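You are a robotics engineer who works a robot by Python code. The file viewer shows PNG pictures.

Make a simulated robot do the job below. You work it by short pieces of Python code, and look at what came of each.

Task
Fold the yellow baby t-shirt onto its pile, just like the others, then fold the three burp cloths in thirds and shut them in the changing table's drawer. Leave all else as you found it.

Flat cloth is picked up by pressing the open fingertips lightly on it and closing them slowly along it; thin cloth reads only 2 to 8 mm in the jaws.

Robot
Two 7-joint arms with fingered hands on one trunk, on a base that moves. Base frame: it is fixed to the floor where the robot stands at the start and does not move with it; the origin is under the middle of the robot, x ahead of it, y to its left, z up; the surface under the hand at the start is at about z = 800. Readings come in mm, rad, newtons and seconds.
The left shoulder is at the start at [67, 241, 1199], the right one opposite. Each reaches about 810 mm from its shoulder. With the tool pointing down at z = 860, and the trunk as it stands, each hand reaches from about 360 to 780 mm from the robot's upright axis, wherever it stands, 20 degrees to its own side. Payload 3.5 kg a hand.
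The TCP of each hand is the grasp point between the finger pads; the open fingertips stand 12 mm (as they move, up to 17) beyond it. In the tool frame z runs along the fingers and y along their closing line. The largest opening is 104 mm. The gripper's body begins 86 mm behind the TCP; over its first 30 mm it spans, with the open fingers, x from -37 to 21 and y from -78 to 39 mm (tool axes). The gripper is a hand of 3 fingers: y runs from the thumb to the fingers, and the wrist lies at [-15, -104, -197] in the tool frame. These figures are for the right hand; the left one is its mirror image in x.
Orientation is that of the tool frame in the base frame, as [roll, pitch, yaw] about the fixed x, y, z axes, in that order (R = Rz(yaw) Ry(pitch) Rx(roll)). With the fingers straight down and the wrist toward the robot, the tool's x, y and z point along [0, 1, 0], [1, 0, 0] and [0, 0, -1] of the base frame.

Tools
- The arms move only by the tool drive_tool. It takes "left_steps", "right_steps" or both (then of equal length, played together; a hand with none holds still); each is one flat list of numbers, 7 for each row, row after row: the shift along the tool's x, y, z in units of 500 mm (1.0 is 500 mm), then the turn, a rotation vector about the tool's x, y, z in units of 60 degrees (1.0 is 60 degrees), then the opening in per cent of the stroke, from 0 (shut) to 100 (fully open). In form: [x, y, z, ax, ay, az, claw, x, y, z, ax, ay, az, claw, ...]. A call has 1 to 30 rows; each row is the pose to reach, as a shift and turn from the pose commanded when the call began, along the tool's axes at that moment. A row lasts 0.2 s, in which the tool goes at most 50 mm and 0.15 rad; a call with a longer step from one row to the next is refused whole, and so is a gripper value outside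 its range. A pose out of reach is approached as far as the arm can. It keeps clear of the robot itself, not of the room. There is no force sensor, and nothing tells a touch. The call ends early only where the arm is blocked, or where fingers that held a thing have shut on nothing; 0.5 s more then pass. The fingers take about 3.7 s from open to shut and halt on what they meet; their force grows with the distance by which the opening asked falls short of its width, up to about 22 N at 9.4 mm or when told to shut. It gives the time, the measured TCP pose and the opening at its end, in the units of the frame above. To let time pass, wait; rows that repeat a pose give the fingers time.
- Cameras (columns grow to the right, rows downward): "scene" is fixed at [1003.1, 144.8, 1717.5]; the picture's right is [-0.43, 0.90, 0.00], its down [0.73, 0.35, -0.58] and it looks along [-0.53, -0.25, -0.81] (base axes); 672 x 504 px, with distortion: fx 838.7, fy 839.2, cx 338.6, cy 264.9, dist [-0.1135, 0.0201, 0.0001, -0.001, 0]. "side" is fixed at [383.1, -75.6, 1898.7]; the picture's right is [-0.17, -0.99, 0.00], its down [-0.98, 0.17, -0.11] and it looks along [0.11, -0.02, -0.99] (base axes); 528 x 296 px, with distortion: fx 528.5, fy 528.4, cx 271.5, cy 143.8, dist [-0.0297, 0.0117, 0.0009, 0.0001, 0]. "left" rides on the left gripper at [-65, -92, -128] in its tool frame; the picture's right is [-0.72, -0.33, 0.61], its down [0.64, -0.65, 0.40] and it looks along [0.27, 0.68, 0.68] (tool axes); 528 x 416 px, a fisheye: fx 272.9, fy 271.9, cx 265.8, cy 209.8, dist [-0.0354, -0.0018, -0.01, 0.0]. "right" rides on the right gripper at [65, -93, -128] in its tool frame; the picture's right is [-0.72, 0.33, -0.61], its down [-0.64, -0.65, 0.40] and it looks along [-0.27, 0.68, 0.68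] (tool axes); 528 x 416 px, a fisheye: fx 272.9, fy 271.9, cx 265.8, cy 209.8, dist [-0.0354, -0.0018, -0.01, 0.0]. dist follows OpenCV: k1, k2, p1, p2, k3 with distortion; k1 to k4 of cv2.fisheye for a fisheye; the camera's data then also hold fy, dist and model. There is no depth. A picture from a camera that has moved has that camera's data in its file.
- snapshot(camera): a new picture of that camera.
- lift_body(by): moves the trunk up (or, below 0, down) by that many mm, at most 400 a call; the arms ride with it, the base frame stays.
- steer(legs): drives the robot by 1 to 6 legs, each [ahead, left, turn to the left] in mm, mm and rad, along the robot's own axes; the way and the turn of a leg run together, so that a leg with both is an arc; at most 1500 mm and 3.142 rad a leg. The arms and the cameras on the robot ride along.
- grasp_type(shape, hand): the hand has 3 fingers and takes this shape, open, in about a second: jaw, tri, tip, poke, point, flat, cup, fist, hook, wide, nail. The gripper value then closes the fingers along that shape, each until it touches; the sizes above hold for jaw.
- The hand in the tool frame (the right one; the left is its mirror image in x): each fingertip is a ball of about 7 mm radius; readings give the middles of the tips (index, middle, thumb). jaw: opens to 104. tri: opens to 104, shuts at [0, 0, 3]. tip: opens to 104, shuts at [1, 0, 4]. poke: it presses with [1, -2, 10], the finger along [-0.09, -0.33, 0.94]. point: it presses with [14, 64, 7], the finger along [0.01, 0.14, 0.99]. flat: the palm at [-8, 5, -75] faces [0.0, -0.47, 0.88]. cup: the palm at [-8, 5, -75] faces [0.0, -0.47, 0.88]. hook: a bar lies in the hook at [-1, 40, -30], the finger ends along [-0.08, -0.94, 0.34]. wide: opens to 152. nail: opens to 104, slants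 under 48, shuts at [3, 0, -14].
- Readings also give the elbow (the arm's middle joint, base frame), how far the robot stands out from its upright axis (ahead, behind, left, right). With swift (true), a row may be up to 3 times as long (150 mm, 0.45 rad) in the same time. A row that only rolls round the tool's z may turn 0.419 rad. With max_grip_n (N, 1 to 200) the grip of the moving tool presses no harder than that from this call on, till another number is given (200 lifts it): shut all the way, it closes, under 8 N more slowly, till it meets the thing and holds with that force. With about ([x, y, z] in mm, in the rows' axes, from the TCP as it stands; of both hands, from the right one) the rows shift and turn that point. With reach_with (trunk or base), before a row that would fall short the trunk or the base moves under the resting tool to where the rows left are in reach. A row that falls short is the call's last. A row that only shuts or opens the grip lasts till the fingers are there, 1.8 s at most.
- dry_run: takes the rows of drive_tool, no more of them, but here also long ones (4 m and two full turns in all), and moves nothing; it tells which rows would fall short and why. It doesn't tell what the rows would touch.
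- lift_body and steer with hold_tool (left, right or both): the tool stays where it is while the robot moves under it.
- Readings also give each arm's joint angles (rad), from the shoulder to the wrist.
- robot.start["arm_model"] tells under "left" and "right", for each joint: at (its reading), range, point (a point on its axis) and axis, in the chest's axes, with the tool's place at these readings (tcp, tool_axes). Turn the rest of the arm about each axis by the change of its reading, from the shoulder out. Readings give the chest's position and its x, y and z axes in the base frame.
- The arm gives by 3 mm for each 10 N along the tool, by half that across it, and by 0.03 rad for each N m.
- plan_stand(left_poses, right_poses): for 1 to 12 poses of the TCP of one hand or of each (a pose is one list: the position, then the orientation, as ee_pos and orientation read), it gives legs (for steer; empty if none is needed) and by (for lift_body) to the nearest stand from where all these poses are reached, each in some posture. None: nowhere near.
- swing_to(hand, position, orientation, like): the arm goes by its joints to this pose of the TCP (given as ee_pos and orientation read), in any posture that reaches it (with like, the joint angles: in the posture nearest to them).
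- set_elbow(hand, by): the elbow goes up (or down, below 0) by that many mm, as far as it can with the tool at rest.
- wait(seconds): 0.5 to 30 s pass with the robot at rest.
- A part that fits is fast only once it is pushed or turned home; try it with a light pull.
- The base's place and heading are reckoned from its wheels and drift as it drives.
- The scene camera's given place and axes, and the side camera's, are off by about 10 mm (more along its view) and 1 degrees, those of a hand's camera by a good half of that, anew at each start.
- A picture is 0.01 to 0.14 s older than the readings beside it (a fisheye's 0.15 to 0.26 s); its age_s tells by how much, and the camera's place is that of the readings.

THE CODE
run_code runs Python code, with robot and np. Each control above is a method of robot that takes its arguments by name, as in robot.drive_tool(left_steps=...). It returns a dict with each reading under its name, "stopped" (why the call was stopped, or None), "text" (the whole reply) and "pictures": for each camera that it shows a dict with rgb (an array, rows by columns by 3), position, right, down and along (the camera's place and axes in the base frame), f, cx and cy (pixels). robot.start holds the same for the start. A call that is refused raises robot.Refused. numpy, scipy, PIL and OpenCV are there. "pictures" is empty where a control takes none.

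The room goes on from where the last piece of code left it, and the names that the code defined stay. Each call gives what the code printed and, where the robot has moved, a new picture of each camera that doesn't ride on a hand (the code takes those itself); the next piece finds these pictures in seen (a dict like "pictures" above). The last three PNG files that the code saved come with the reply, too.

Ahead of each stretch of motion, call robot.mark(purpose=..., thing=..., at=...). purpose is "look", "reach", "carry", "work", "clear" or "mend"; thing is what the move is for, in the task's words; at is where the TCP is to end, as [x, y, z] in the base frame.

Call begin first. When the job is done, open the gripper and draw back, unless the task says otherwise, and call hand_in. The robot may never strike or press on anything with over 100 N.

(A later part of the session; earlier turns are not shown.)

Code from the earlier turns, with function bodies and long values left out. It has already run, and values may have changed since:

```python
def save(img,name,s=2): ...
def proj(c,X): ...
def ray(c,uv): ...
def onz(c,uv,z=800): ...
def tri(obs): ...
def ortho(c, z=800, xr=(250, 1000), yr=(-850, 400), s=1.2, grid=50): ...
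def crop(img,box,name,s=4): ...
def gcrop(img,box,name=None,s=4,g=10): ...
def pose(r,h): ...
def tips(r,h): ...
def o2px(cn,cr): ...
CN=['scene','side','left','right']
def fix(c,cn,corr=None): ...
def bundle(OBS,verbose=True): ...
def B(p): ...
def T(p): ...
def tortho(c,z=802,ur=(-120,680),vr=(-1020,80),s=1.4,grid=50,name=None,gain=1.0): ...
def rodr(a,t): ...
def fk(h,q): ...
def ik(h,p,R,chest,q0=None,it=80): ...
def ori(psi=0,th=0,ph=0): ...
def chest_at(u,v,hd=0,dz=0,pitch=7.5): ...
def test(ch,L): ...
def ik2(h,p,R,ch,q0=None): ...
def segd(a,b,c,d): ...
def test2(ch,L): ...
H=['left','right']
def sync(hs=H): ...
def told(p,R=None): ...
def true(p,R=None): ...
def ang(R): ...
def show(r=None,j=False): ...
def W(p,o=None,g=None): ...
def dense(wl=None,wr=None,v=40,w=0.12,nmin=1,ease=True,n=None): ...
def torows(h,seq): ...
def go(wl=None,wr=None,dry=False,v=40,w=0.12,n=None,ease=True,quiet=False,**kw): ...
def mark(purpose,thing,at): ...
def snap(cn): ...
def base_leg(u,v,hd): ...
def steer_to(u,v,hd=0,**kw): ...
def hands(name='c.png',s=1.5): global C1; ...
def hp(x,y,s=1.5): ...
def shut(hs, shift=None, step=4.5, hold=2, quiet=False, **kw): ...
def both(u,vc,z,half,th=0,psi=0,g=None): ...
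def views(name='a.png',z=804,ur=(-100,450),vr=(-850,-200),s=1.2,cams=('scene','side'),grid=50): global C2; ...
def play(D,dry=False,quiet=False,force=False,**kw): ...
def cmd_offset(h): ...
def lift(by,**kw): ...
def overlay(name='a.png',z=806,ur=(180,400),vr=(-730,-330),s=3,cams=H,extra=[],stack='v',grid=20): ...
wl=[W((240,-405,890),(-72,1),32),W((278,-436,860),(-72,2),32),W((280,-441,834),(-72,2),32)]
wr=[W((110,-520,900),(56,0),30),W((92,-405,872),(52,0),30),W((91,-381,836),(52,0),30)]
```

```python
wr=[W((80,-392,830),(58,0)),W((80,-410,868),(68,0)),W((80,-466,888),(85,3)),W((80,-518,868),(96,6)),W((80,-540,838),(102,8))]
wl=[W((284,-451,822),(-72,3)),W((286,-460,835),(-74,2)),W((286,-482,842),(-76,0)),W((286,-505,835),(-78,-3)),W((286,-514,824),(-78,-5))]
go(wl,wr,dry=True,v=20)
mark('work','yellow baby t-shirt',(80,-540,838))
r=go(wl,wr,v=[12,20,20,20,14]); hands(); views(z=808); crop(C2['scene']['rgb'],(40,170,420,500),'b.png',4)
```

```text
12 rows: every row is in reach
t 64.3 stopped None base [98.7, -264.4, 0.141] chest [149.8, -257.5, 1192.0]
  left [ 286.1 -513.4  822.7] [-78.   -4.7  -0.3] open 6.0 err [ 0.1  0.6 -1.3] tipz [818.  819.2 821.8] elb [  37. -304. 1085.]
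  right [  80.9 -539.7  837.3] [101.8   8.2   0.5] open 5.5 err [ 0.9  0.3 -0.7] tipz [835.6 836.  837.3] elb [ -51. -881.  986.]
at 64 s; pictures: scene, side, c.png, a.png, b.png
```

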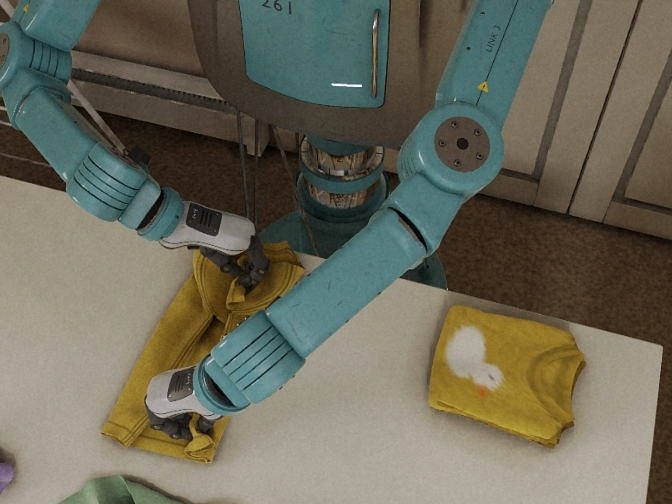

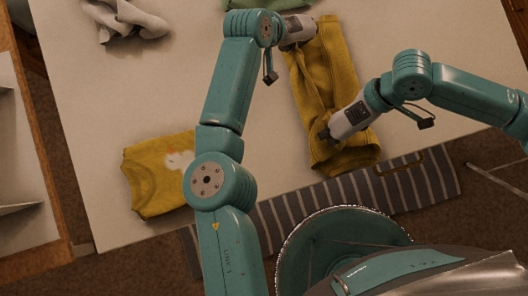

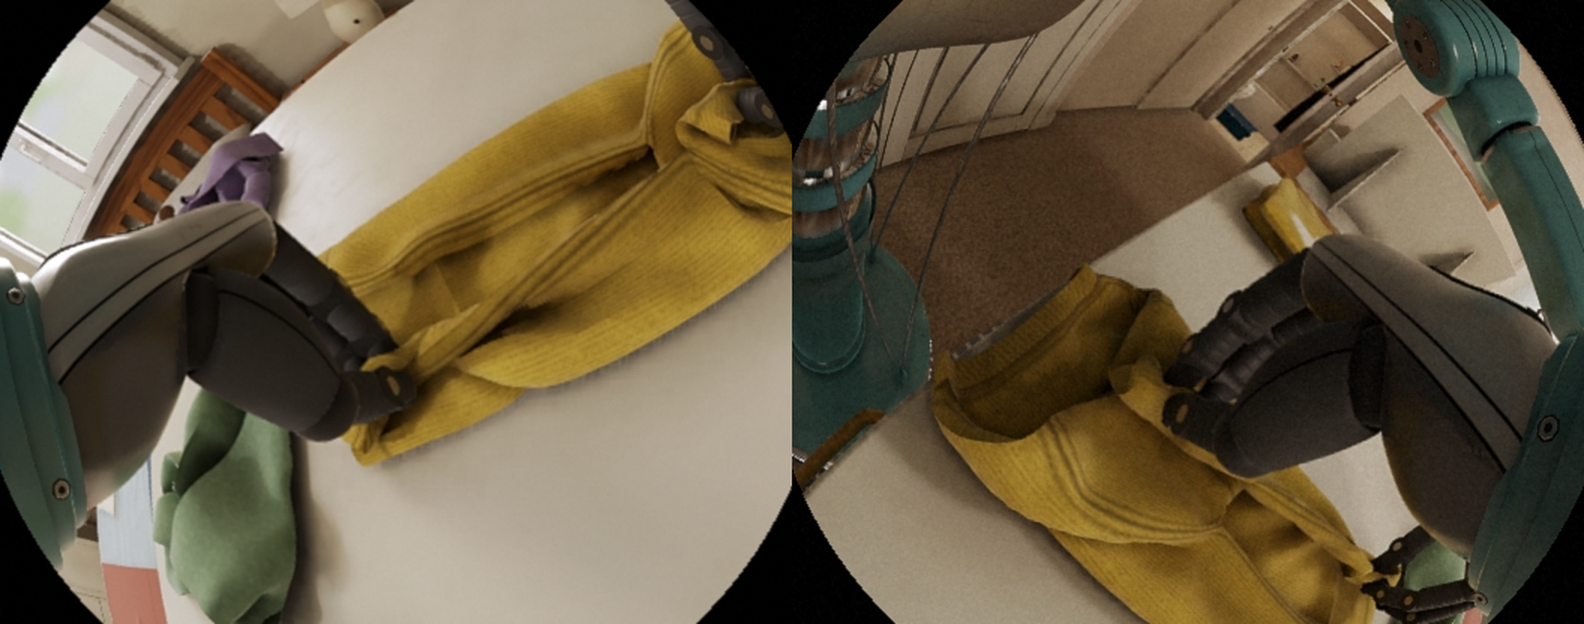

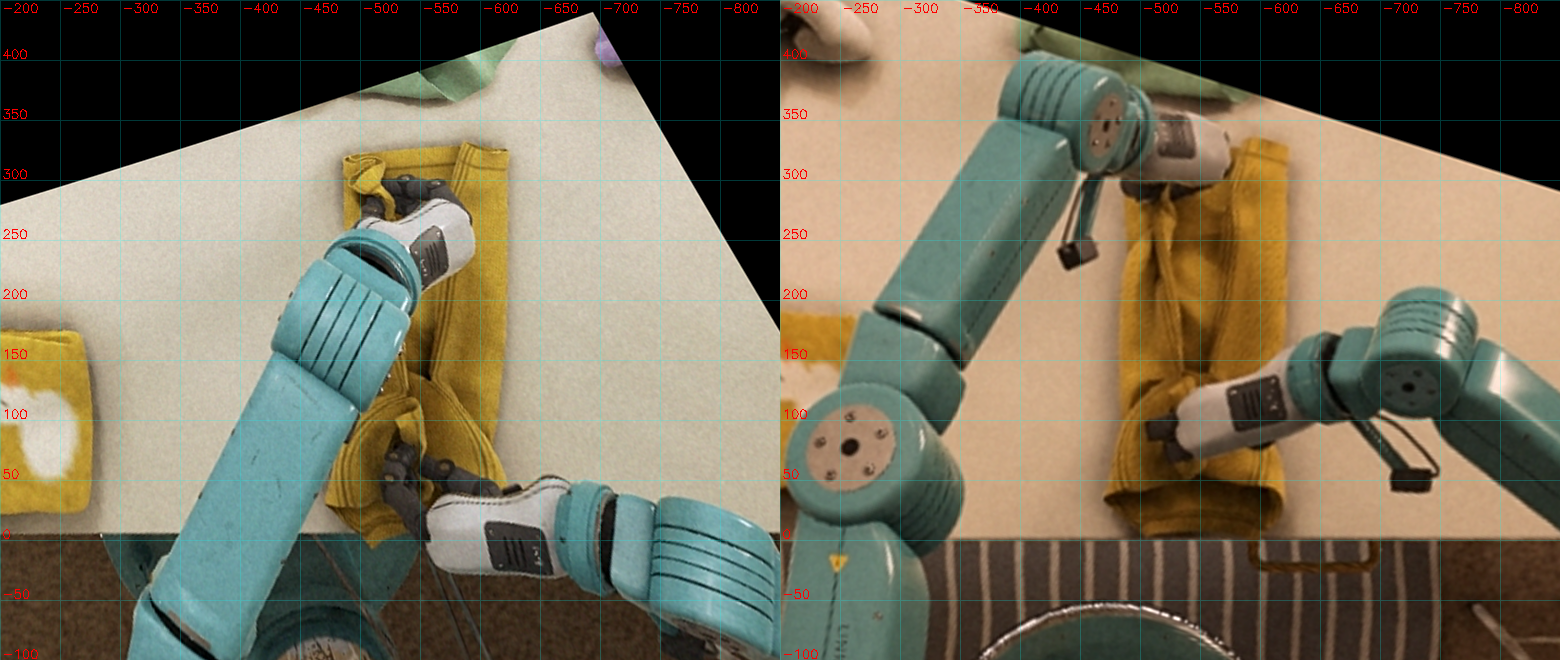

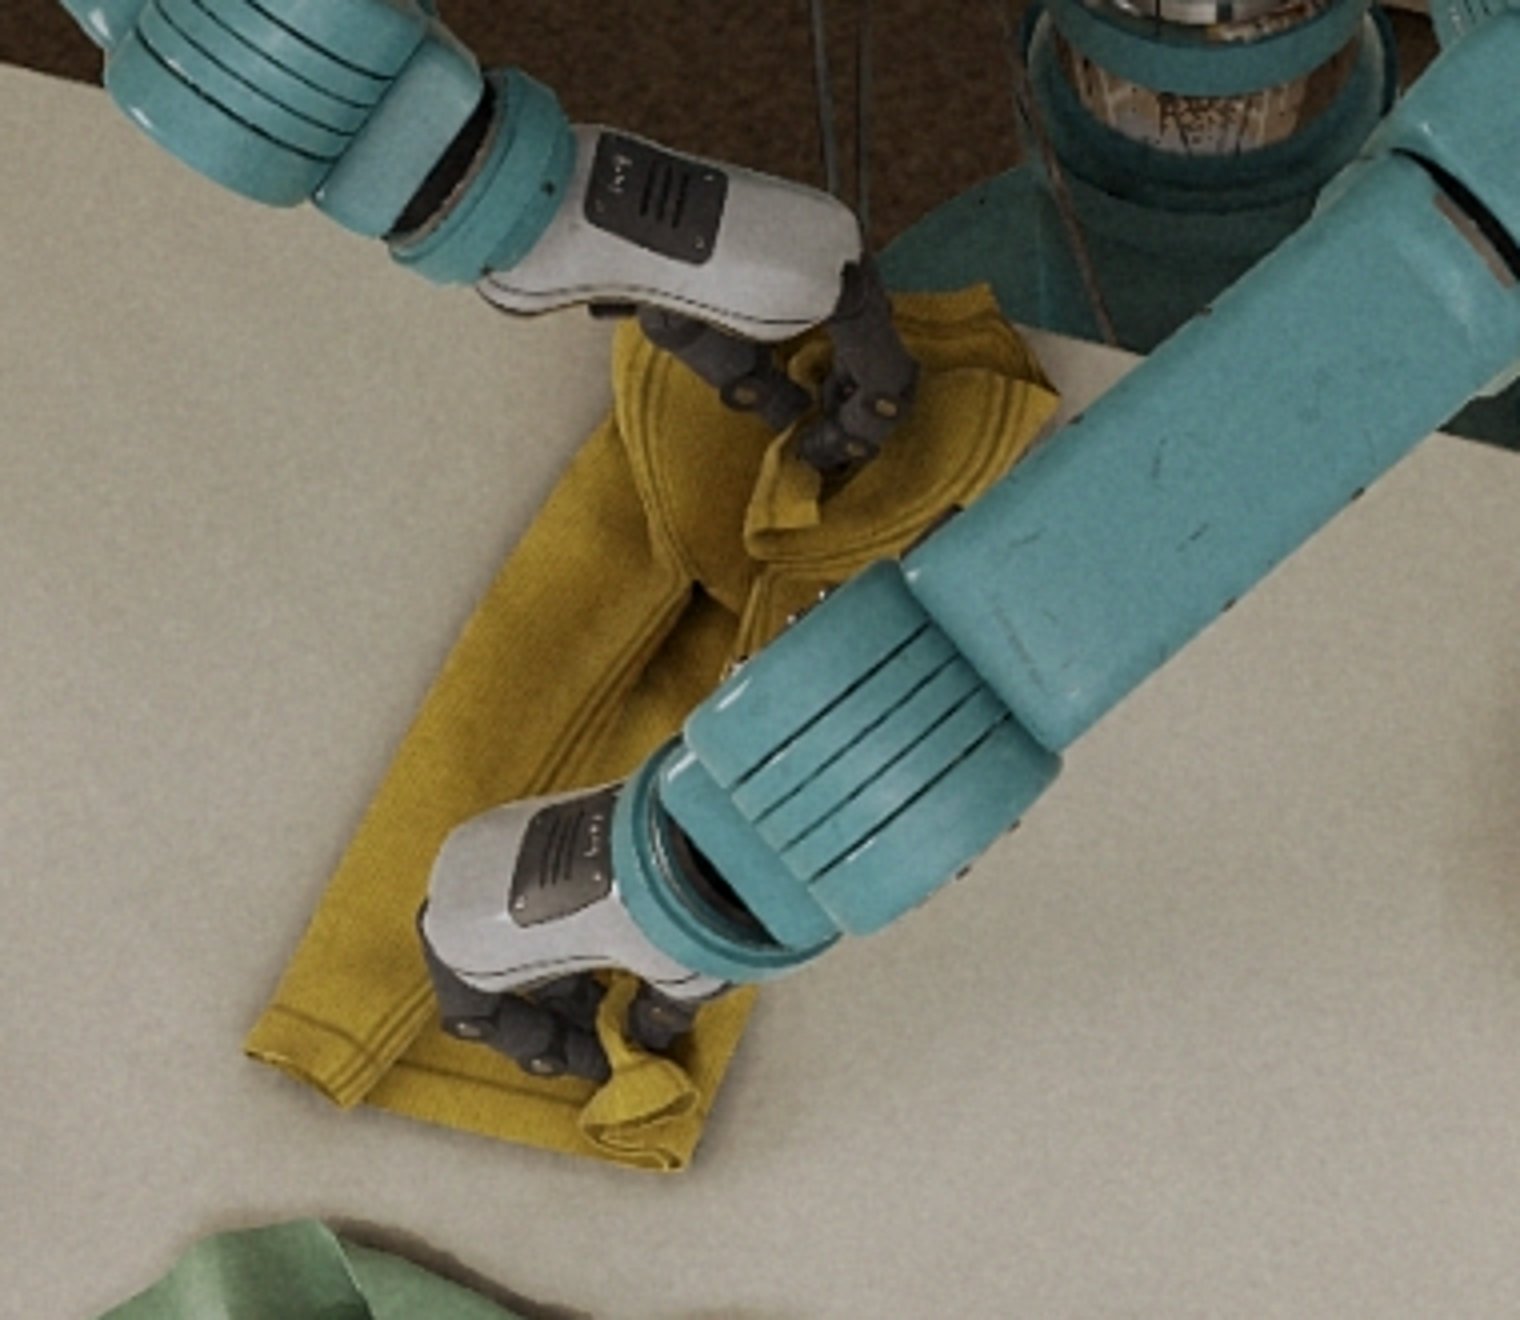

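```python
wr=[W((80,-529,833),(102,8),0),W((80,-536,832),(100,2),24),W((80,-570,831),(97,0),28),W((80,-606,832),(92,0),30),W((95,-630,876),(82,0),30),W((170,-680,900),(60,0),30)]
wl=[W((286,-502,820),(-78,-4),0),W((286,-511,823),(-78,0),24),W((288,-538,824),(-74,0),28),W((288,-562,825),(-70,0),30),W((276,-555,872),(-62,0),30),W((240,-440,900),(-45,0),30)]
go(wl,wr,dry=True,v=[8,8,14,14,25,40])
mark('clear','yellow baby t-shirt',(170,-680,900))
r=go(wl,wr,v=[8,8,14,14,25,40]); hands(); views(z=810,cams=CN); crop(C2['scene']['rgb'],(40,170,420,500),'b.png',4)
```

```text
18 rows: every row is in reach
t 68.4 stopped None base [99.5, -267.7, 0.141] chest [149.9, -257.7, 1191.8]
  left [ 239.5 -439.1  898.5] [-45.    0.1  -0.3] open 31.1 err [-0.5  0.9 -1.5] tipz [894.4 894.5 895.2] elb [   4. -133. 1115.]
  right [ 170.4 -680.2  898.9] [60.1 -0.1  0.6] open 30.8 err [ 0.4 -0.2 -1.1] tipz [894.3 894.2 895.4] elb [ -71. -960. 1033.]
at 68 s; pictures: scene, side, c.png, a.png, b.png
```

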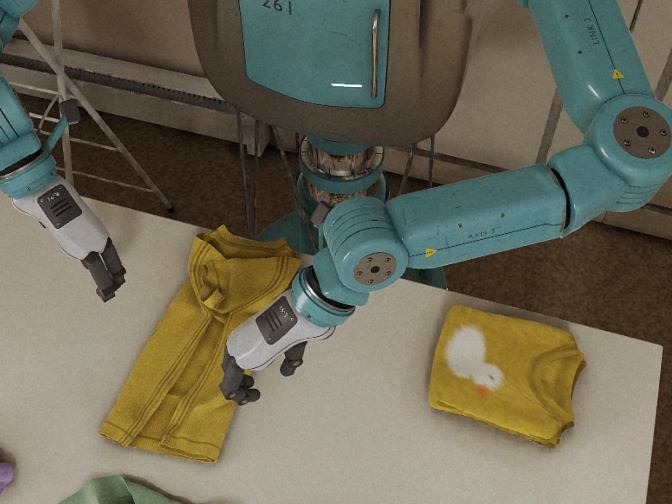

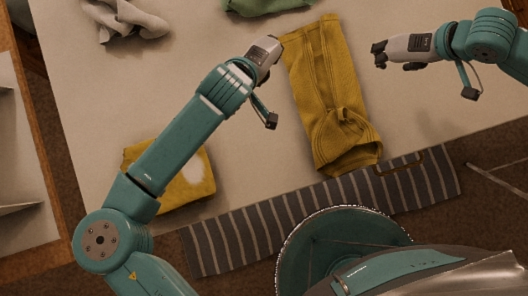

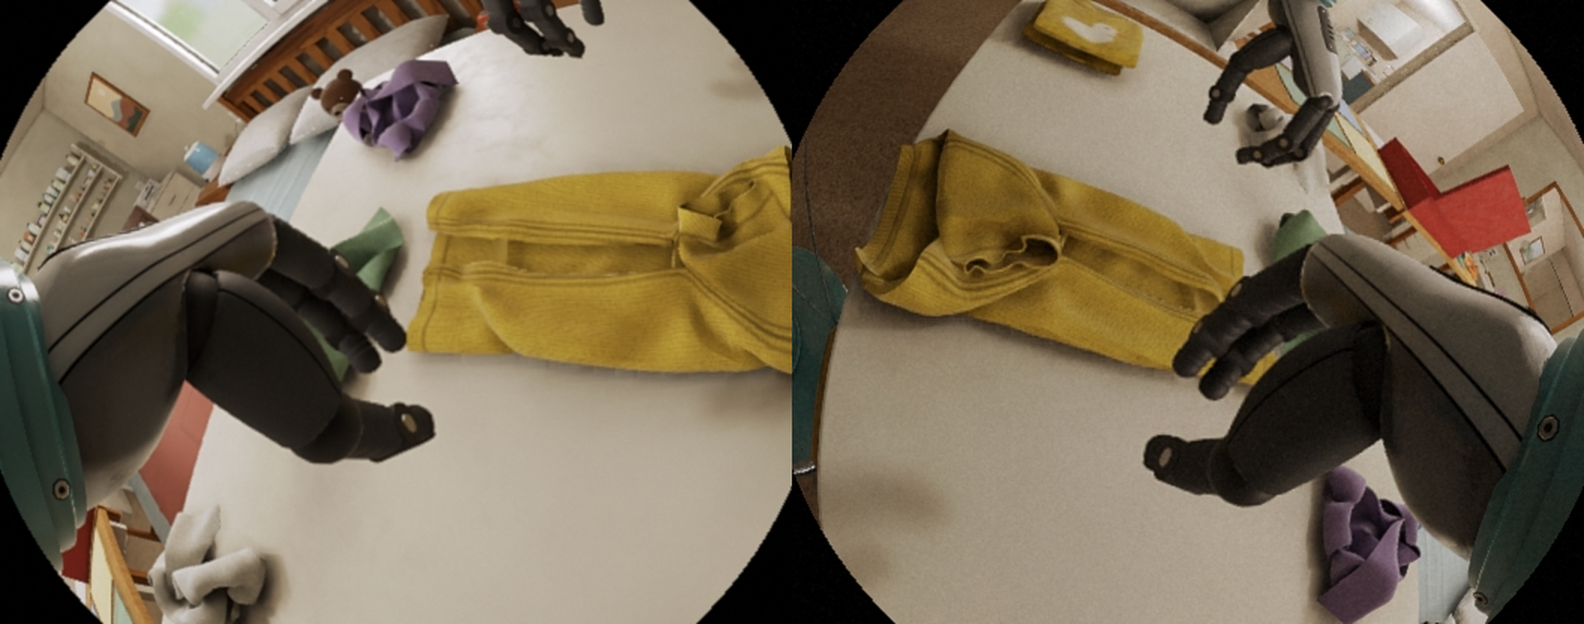

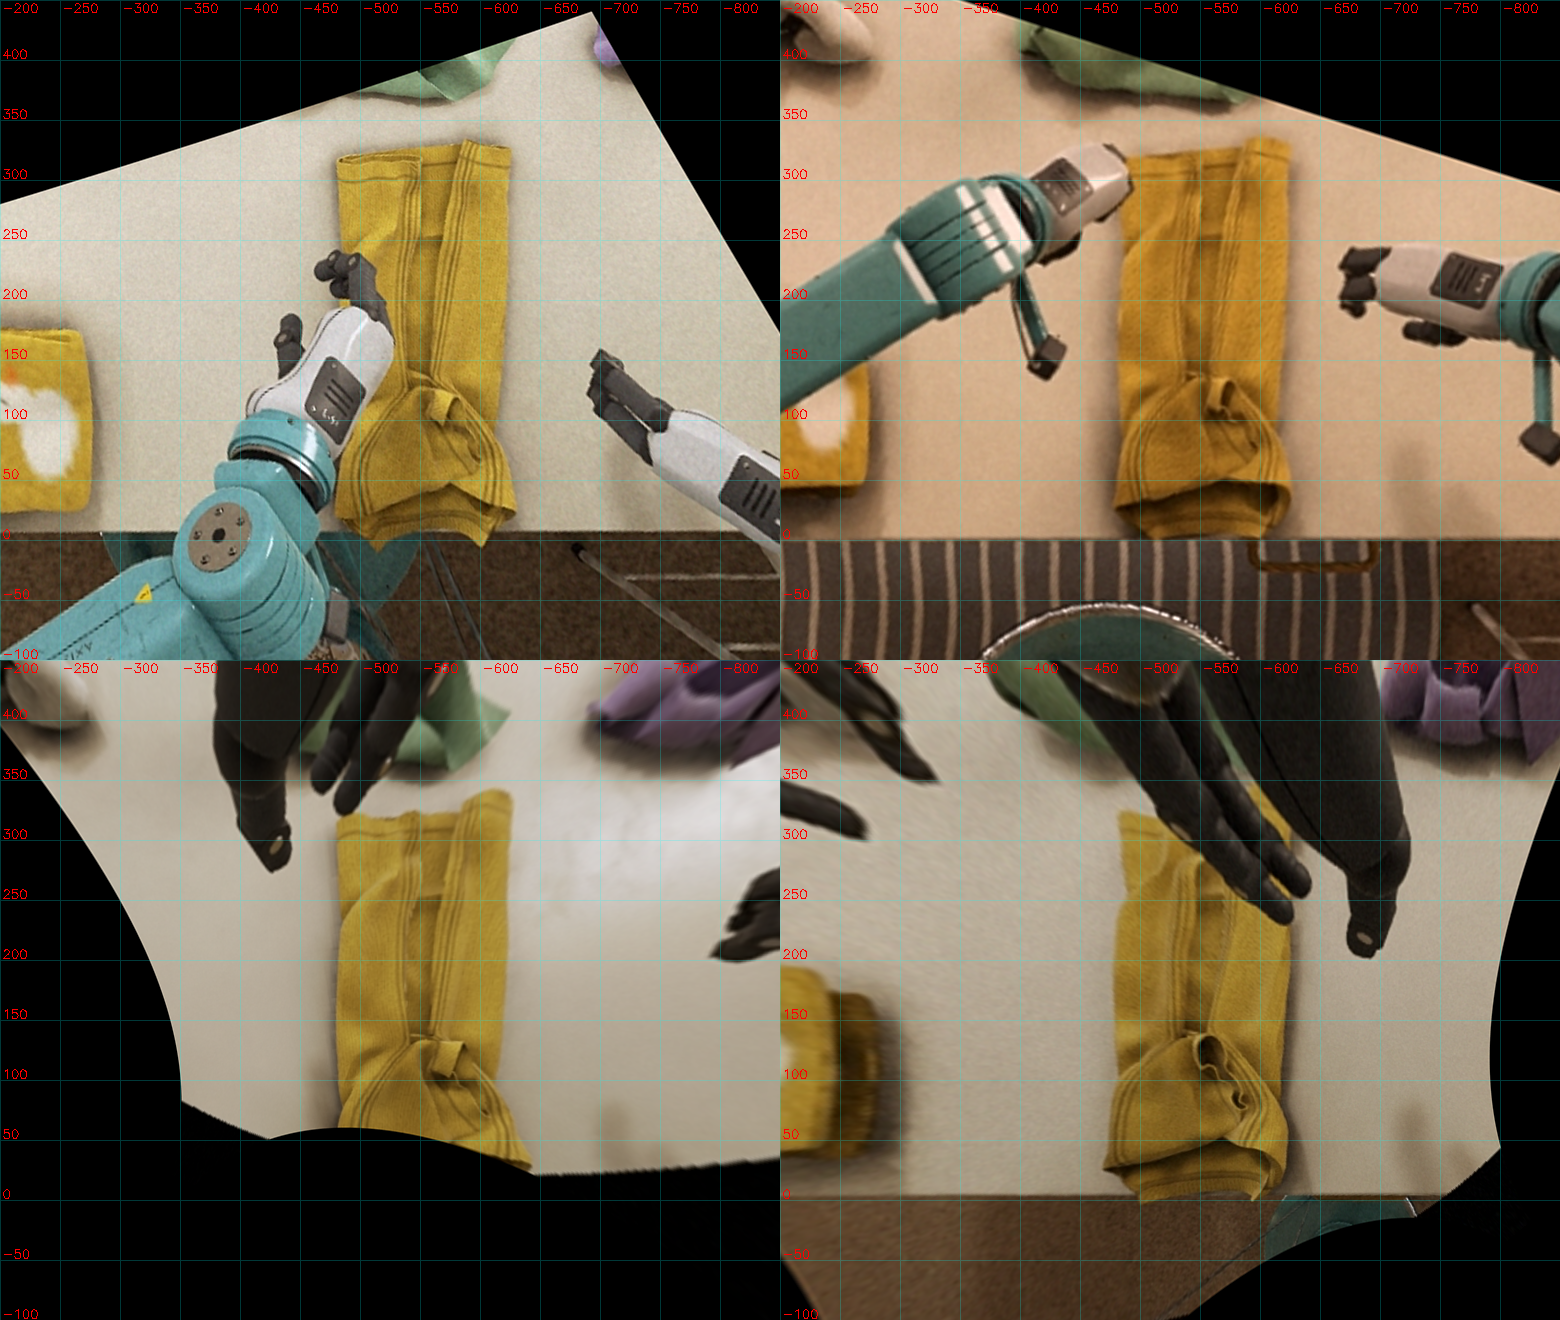

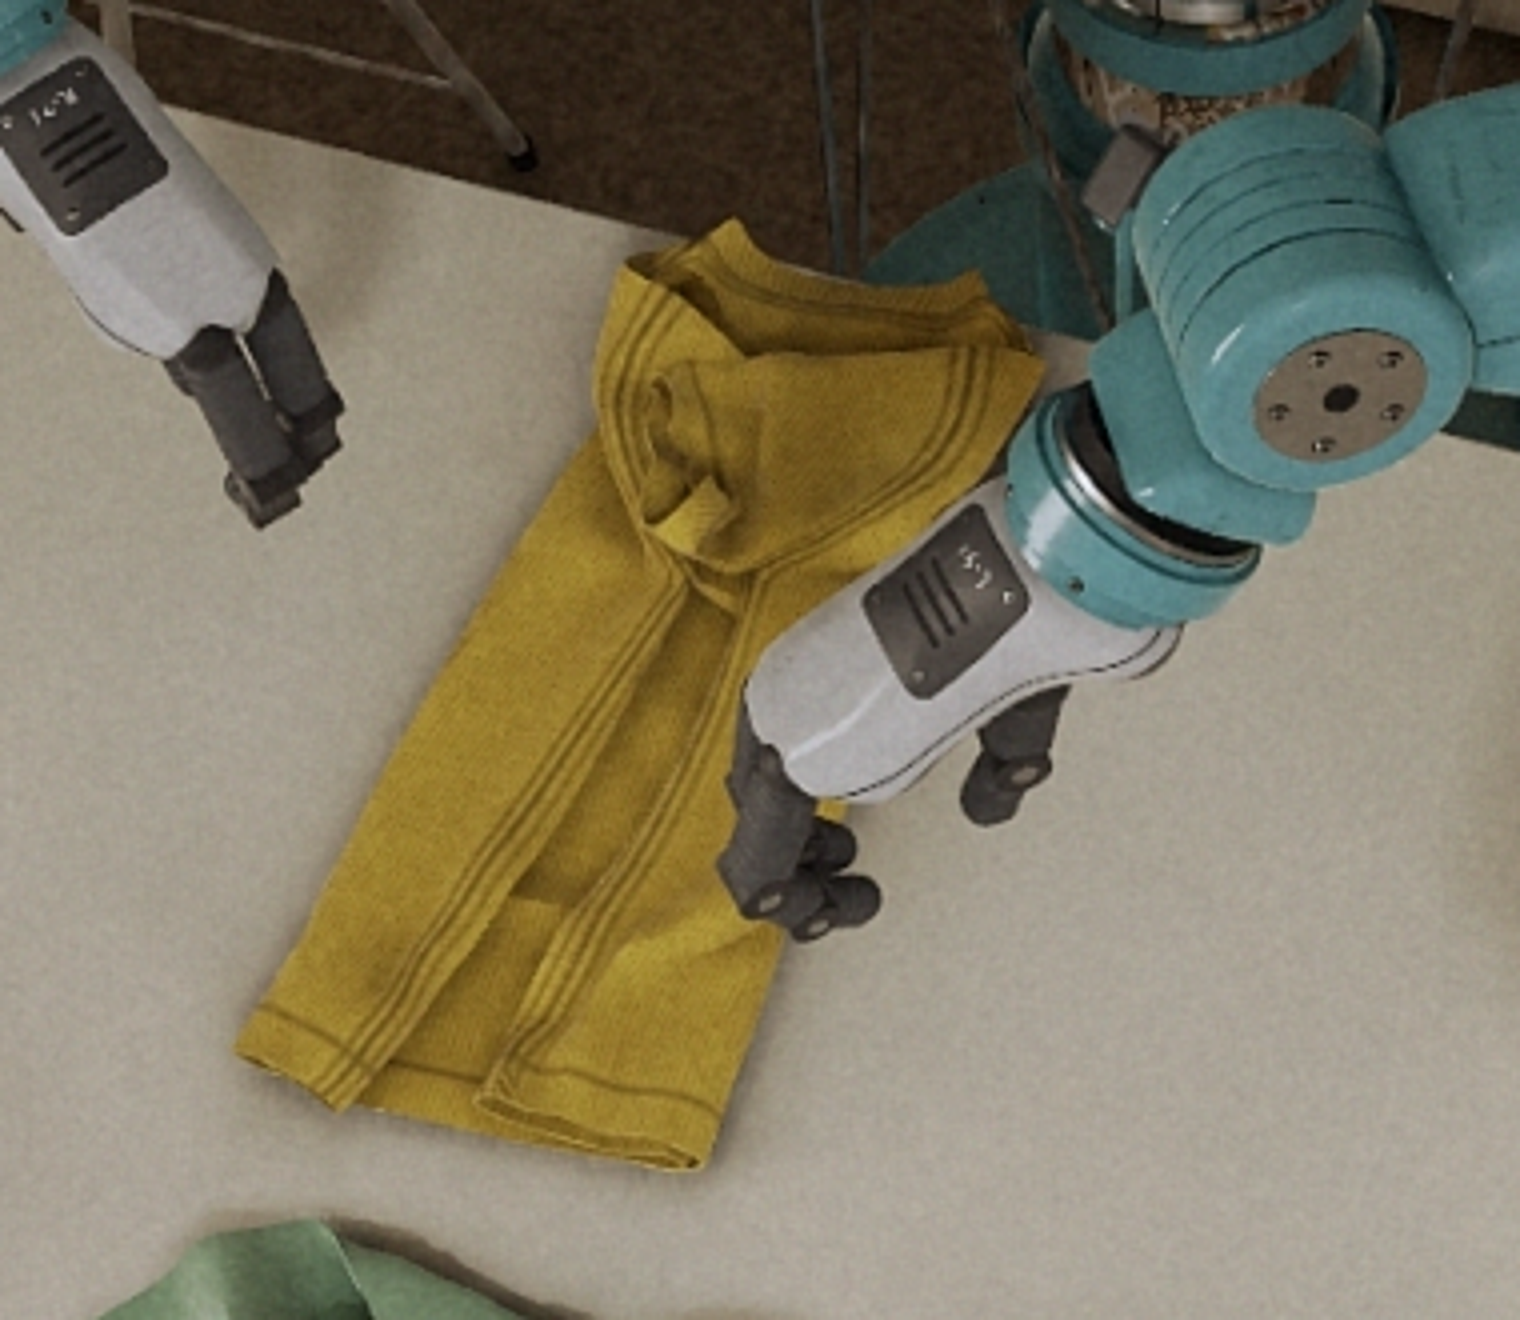

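```python
wl=[W((285,-475,880),(-34,-3,-5),32),W((310,-501,838),(-28,-6,-8),32)]
wr=[W((280,-630,885),(40,-3,5),32),W((321,-605,838),(28,-6,8),32)]
go(wl,wr,dry=True)
go(wl+[W((310,-501,814),(-28,-6,-8)),W((174,-500,920),(-28,8,-8)),W((50,-500,845),(-28,20,-8)),W((0,-500,845),(-28,5,-8))],wr+[W((321,-605,814),(28,-6,8)),W((174,-600,920),(28,8,8)),W((50,-600,845),(28,20,8)),W((0,-600,845),(28,5,8))],dry=True)
```

```text
6 rows: every row is in reach
19 rows: left hand would fall short: row 18, 19 (row 18: the arm would meet the robot's body; short by 3.0 mm and 0.017 rad; the last pose is in reach with the trunk moved by 50.0 mm; with reach_with the robot looks for a place from which the rows are in reach)
at 68 s; pictures: scene, side
```

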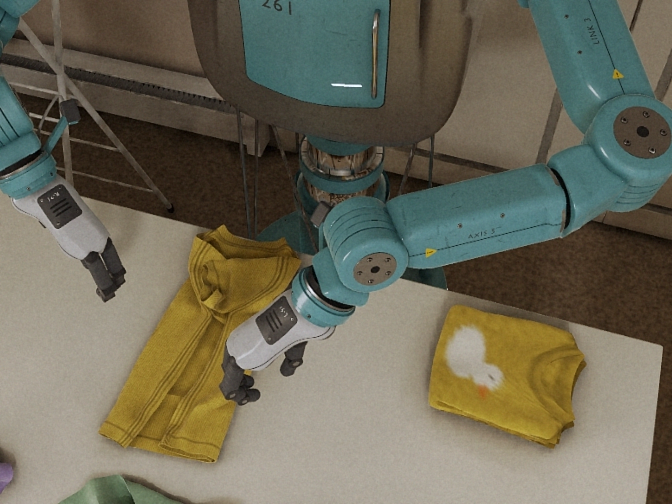

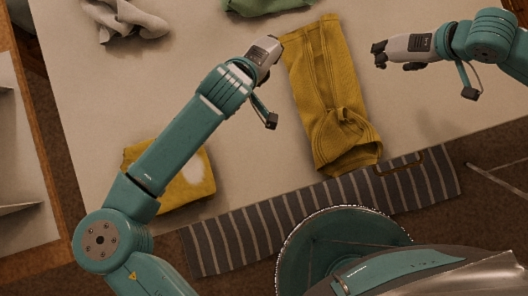

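```python
mark('reach','yellow baby t-shirt',(321,-605,814))
r=go(wl,wr,v=[35,22]); hands(); overlay(z=809,ur=(200,380),vr=(-680,-420),s=3,cams=('left','right'),stack='h')
```

```text
t 70.4 stopped None base [99.5, -267.6, 0.141] chest [150.1, -257.5, 1191.0]
  left [ 310.  -500.3  836.5] [-27.7  -6.   -8.1] open 32.4 err [ 0.   0.7 -1.5] tipz [831.  828.5 835.7] elb [  38. -255. 1090.]
  right [ 321. -605.  836.] [28.1 -6.5  8. ] open 33.1 err [-0.  0. -2.] tipz [830.5 827.6 835.7] elb [  18. -805. 1040.]
at 70 s; pictures: scene, side, c.png, a.png
```

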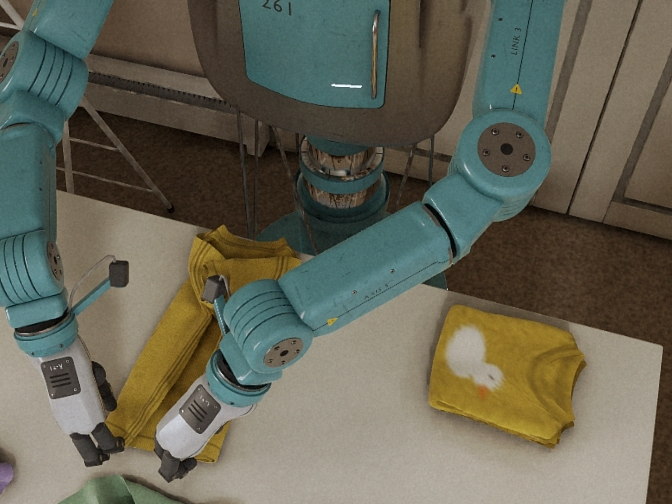

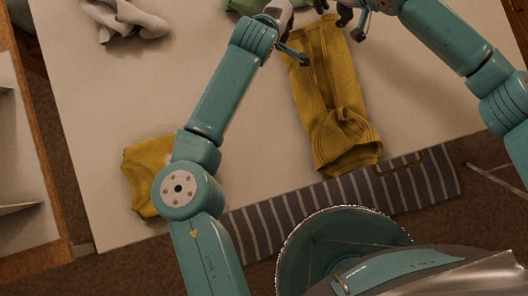

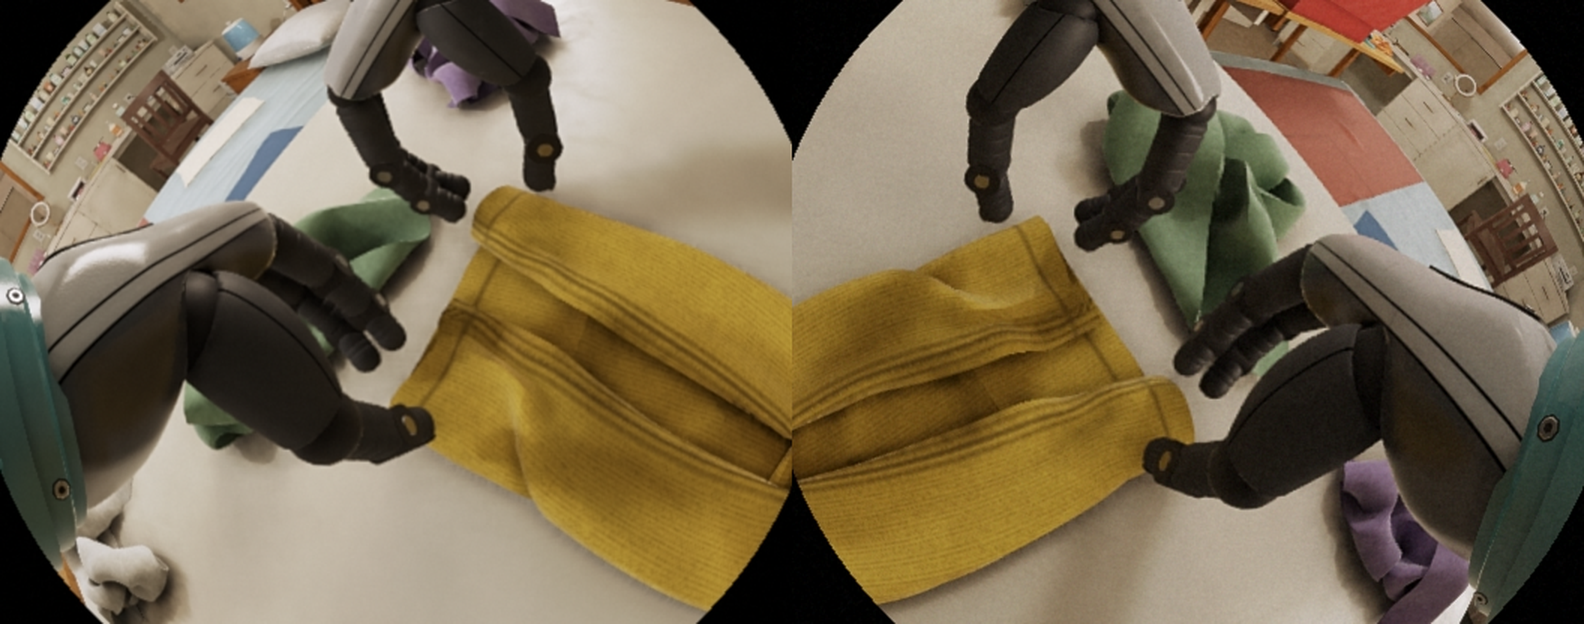

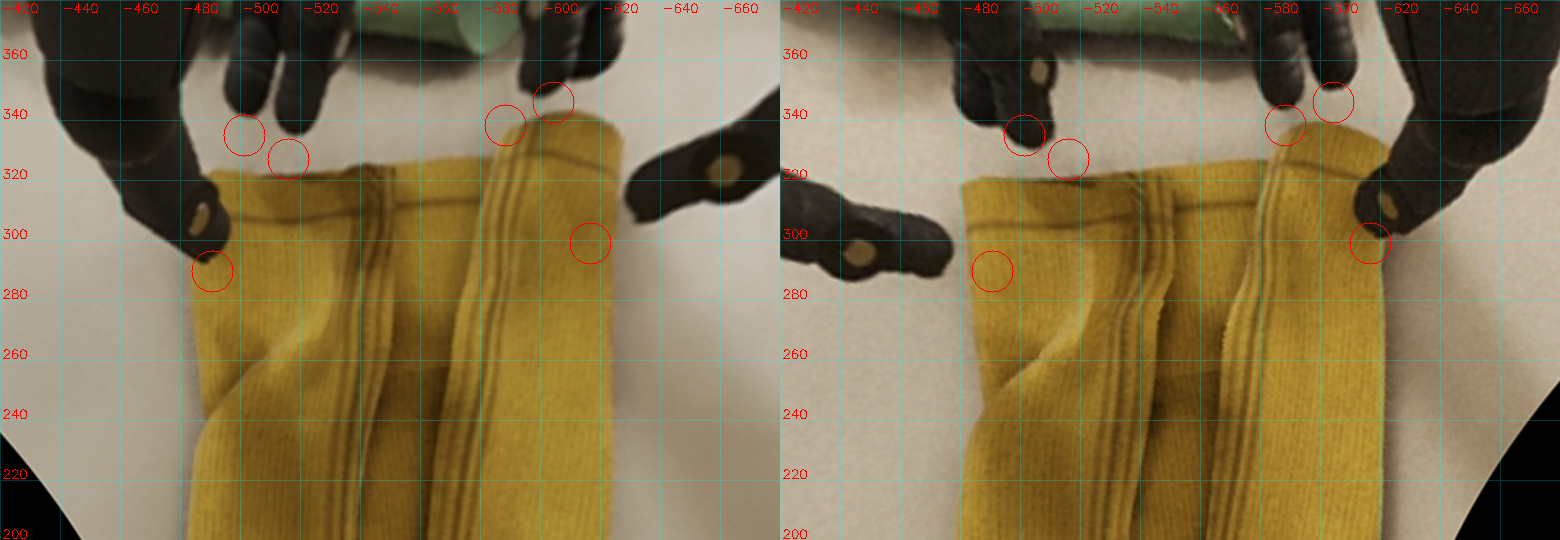

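```python
r=go([W((309,-505,826),(-25,-5,-7)),W((308,-506,814),(-24,-5,-7))],[W((318,-599,828),(25,-5,7)),W((317,-598,814),(24,-5,7))],v=[12,8])
r=shut(H,shift={'left':(-8,3,0),'right':(-8,-3,0)}); hands()
```

```text
t 71.5 stopped None base [99.5, -267.6, 0.141] chest [149.1, -257.7, 1192.2]
  left [ 308.7 -505.5  814.8] [-23.8  -4.9  -7.1] open 32.9 err [0.7 0.5 0.8] tipz [810.7 808.5 814.2] elb [  34. -261. 1079.]
  right [ 317.9 -597.9  814.3] [23.9 -5.2  7. ] open 33.4 err [0.9 0.1 0.3] tipz [809.2 807.2 813.4] elb [  11. -804. 1030.]
t 73.6 stopped None base [99.5, -267.6, 0.141] chest [149.6, -257.6, 1192.0]
  left [ 300.  -502.6  813.1] [-23.7  -5.1  -7.2] open 11.5 err [ 0.   0.4 -0.9] tipz [811.  807.8 812.7] elb [  33. -250. 1078.]
  right [ 309.1 -600.7  813. ] [23.9 -5.4  7.1] open 9.2 err [ 0.1  0.3 -1. ] tipz [809.1 808.3 811.7] elb [   6. -813. 1024.]
at 74 s; pictures: scene, side, c.png
```

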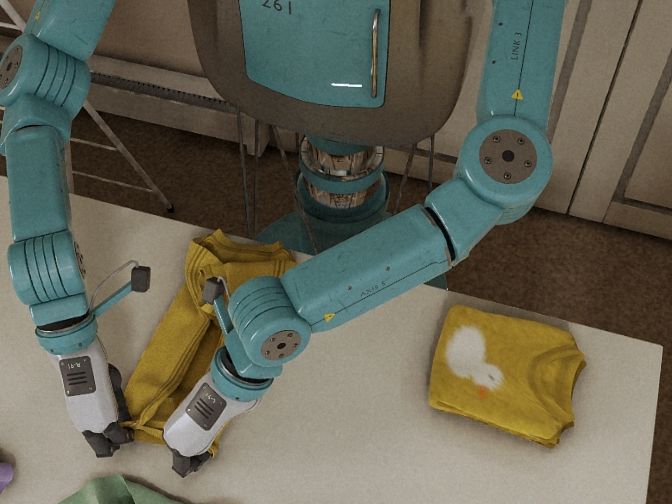

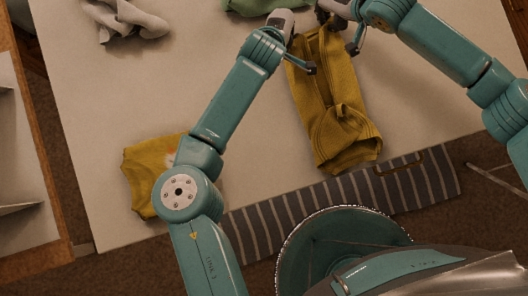

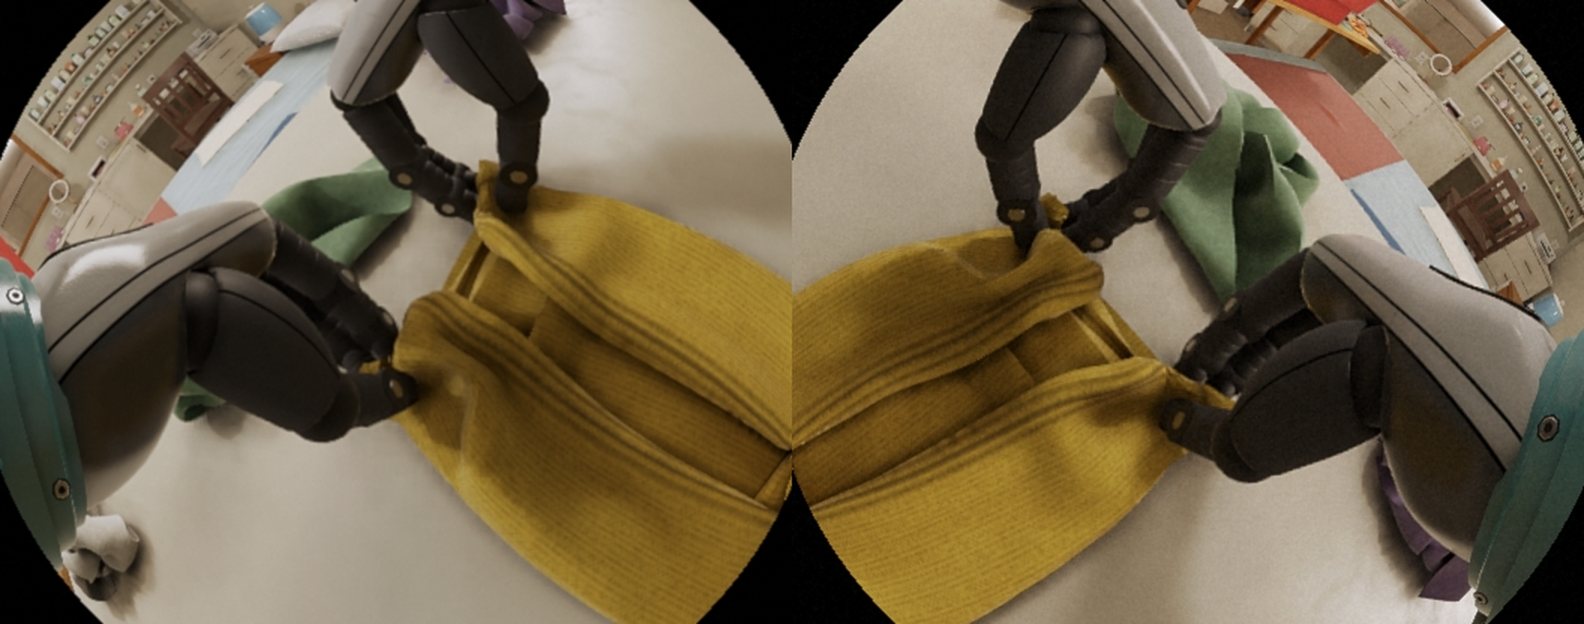

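```python
def hem(u,z,th,du=4,g=None,half=49.5,vc=-551):
    return W((u-du,vc+half,z),(-24,th,-7),g),W((u+du,vc-half,z),(24,th,7),g)
wp=[hem(292,850,-2,4),hem(255,895,3,3),hem(180,922,10,2),hem(105,900,17,0),hem(58,852,22,0)]
wl=[a for a,b in wp]; wr=[b for a,b in wp]
mark('work','yellow baby t-shirt',(58,-600,852))
r=go(wl,wr,v=[18,24,24,24,16]); hands(); views(z=825,ur=(-80,300),vr=(-720,-380),s=2.2,grid=20); crop(C2['scene']['rgb'],(100,170,380,420),'b.png',5)
```

```text
t 77.7 stopped None base [99.5, -267.6, 0.141] chest [149.9, -257.6, 1192.0]
  left [  57.8 -501.8  851.1] [-23.5  21.6  -7.2] open 10.3 err [-0.2 -0.3 -0.9] tipz [852.8 851.9 849. ] elb [ -68. -118. 1010.]
  right [  58.  -600.5  850.9] [23.9 21.4  7.2] open 6.0 err [-0.   0.  -1.1] tipz [852.2 849.4 847.6] elb [-196. -957.  959.]
at 78 s; pictures: scene, side, c.png, a.png, b.png
```

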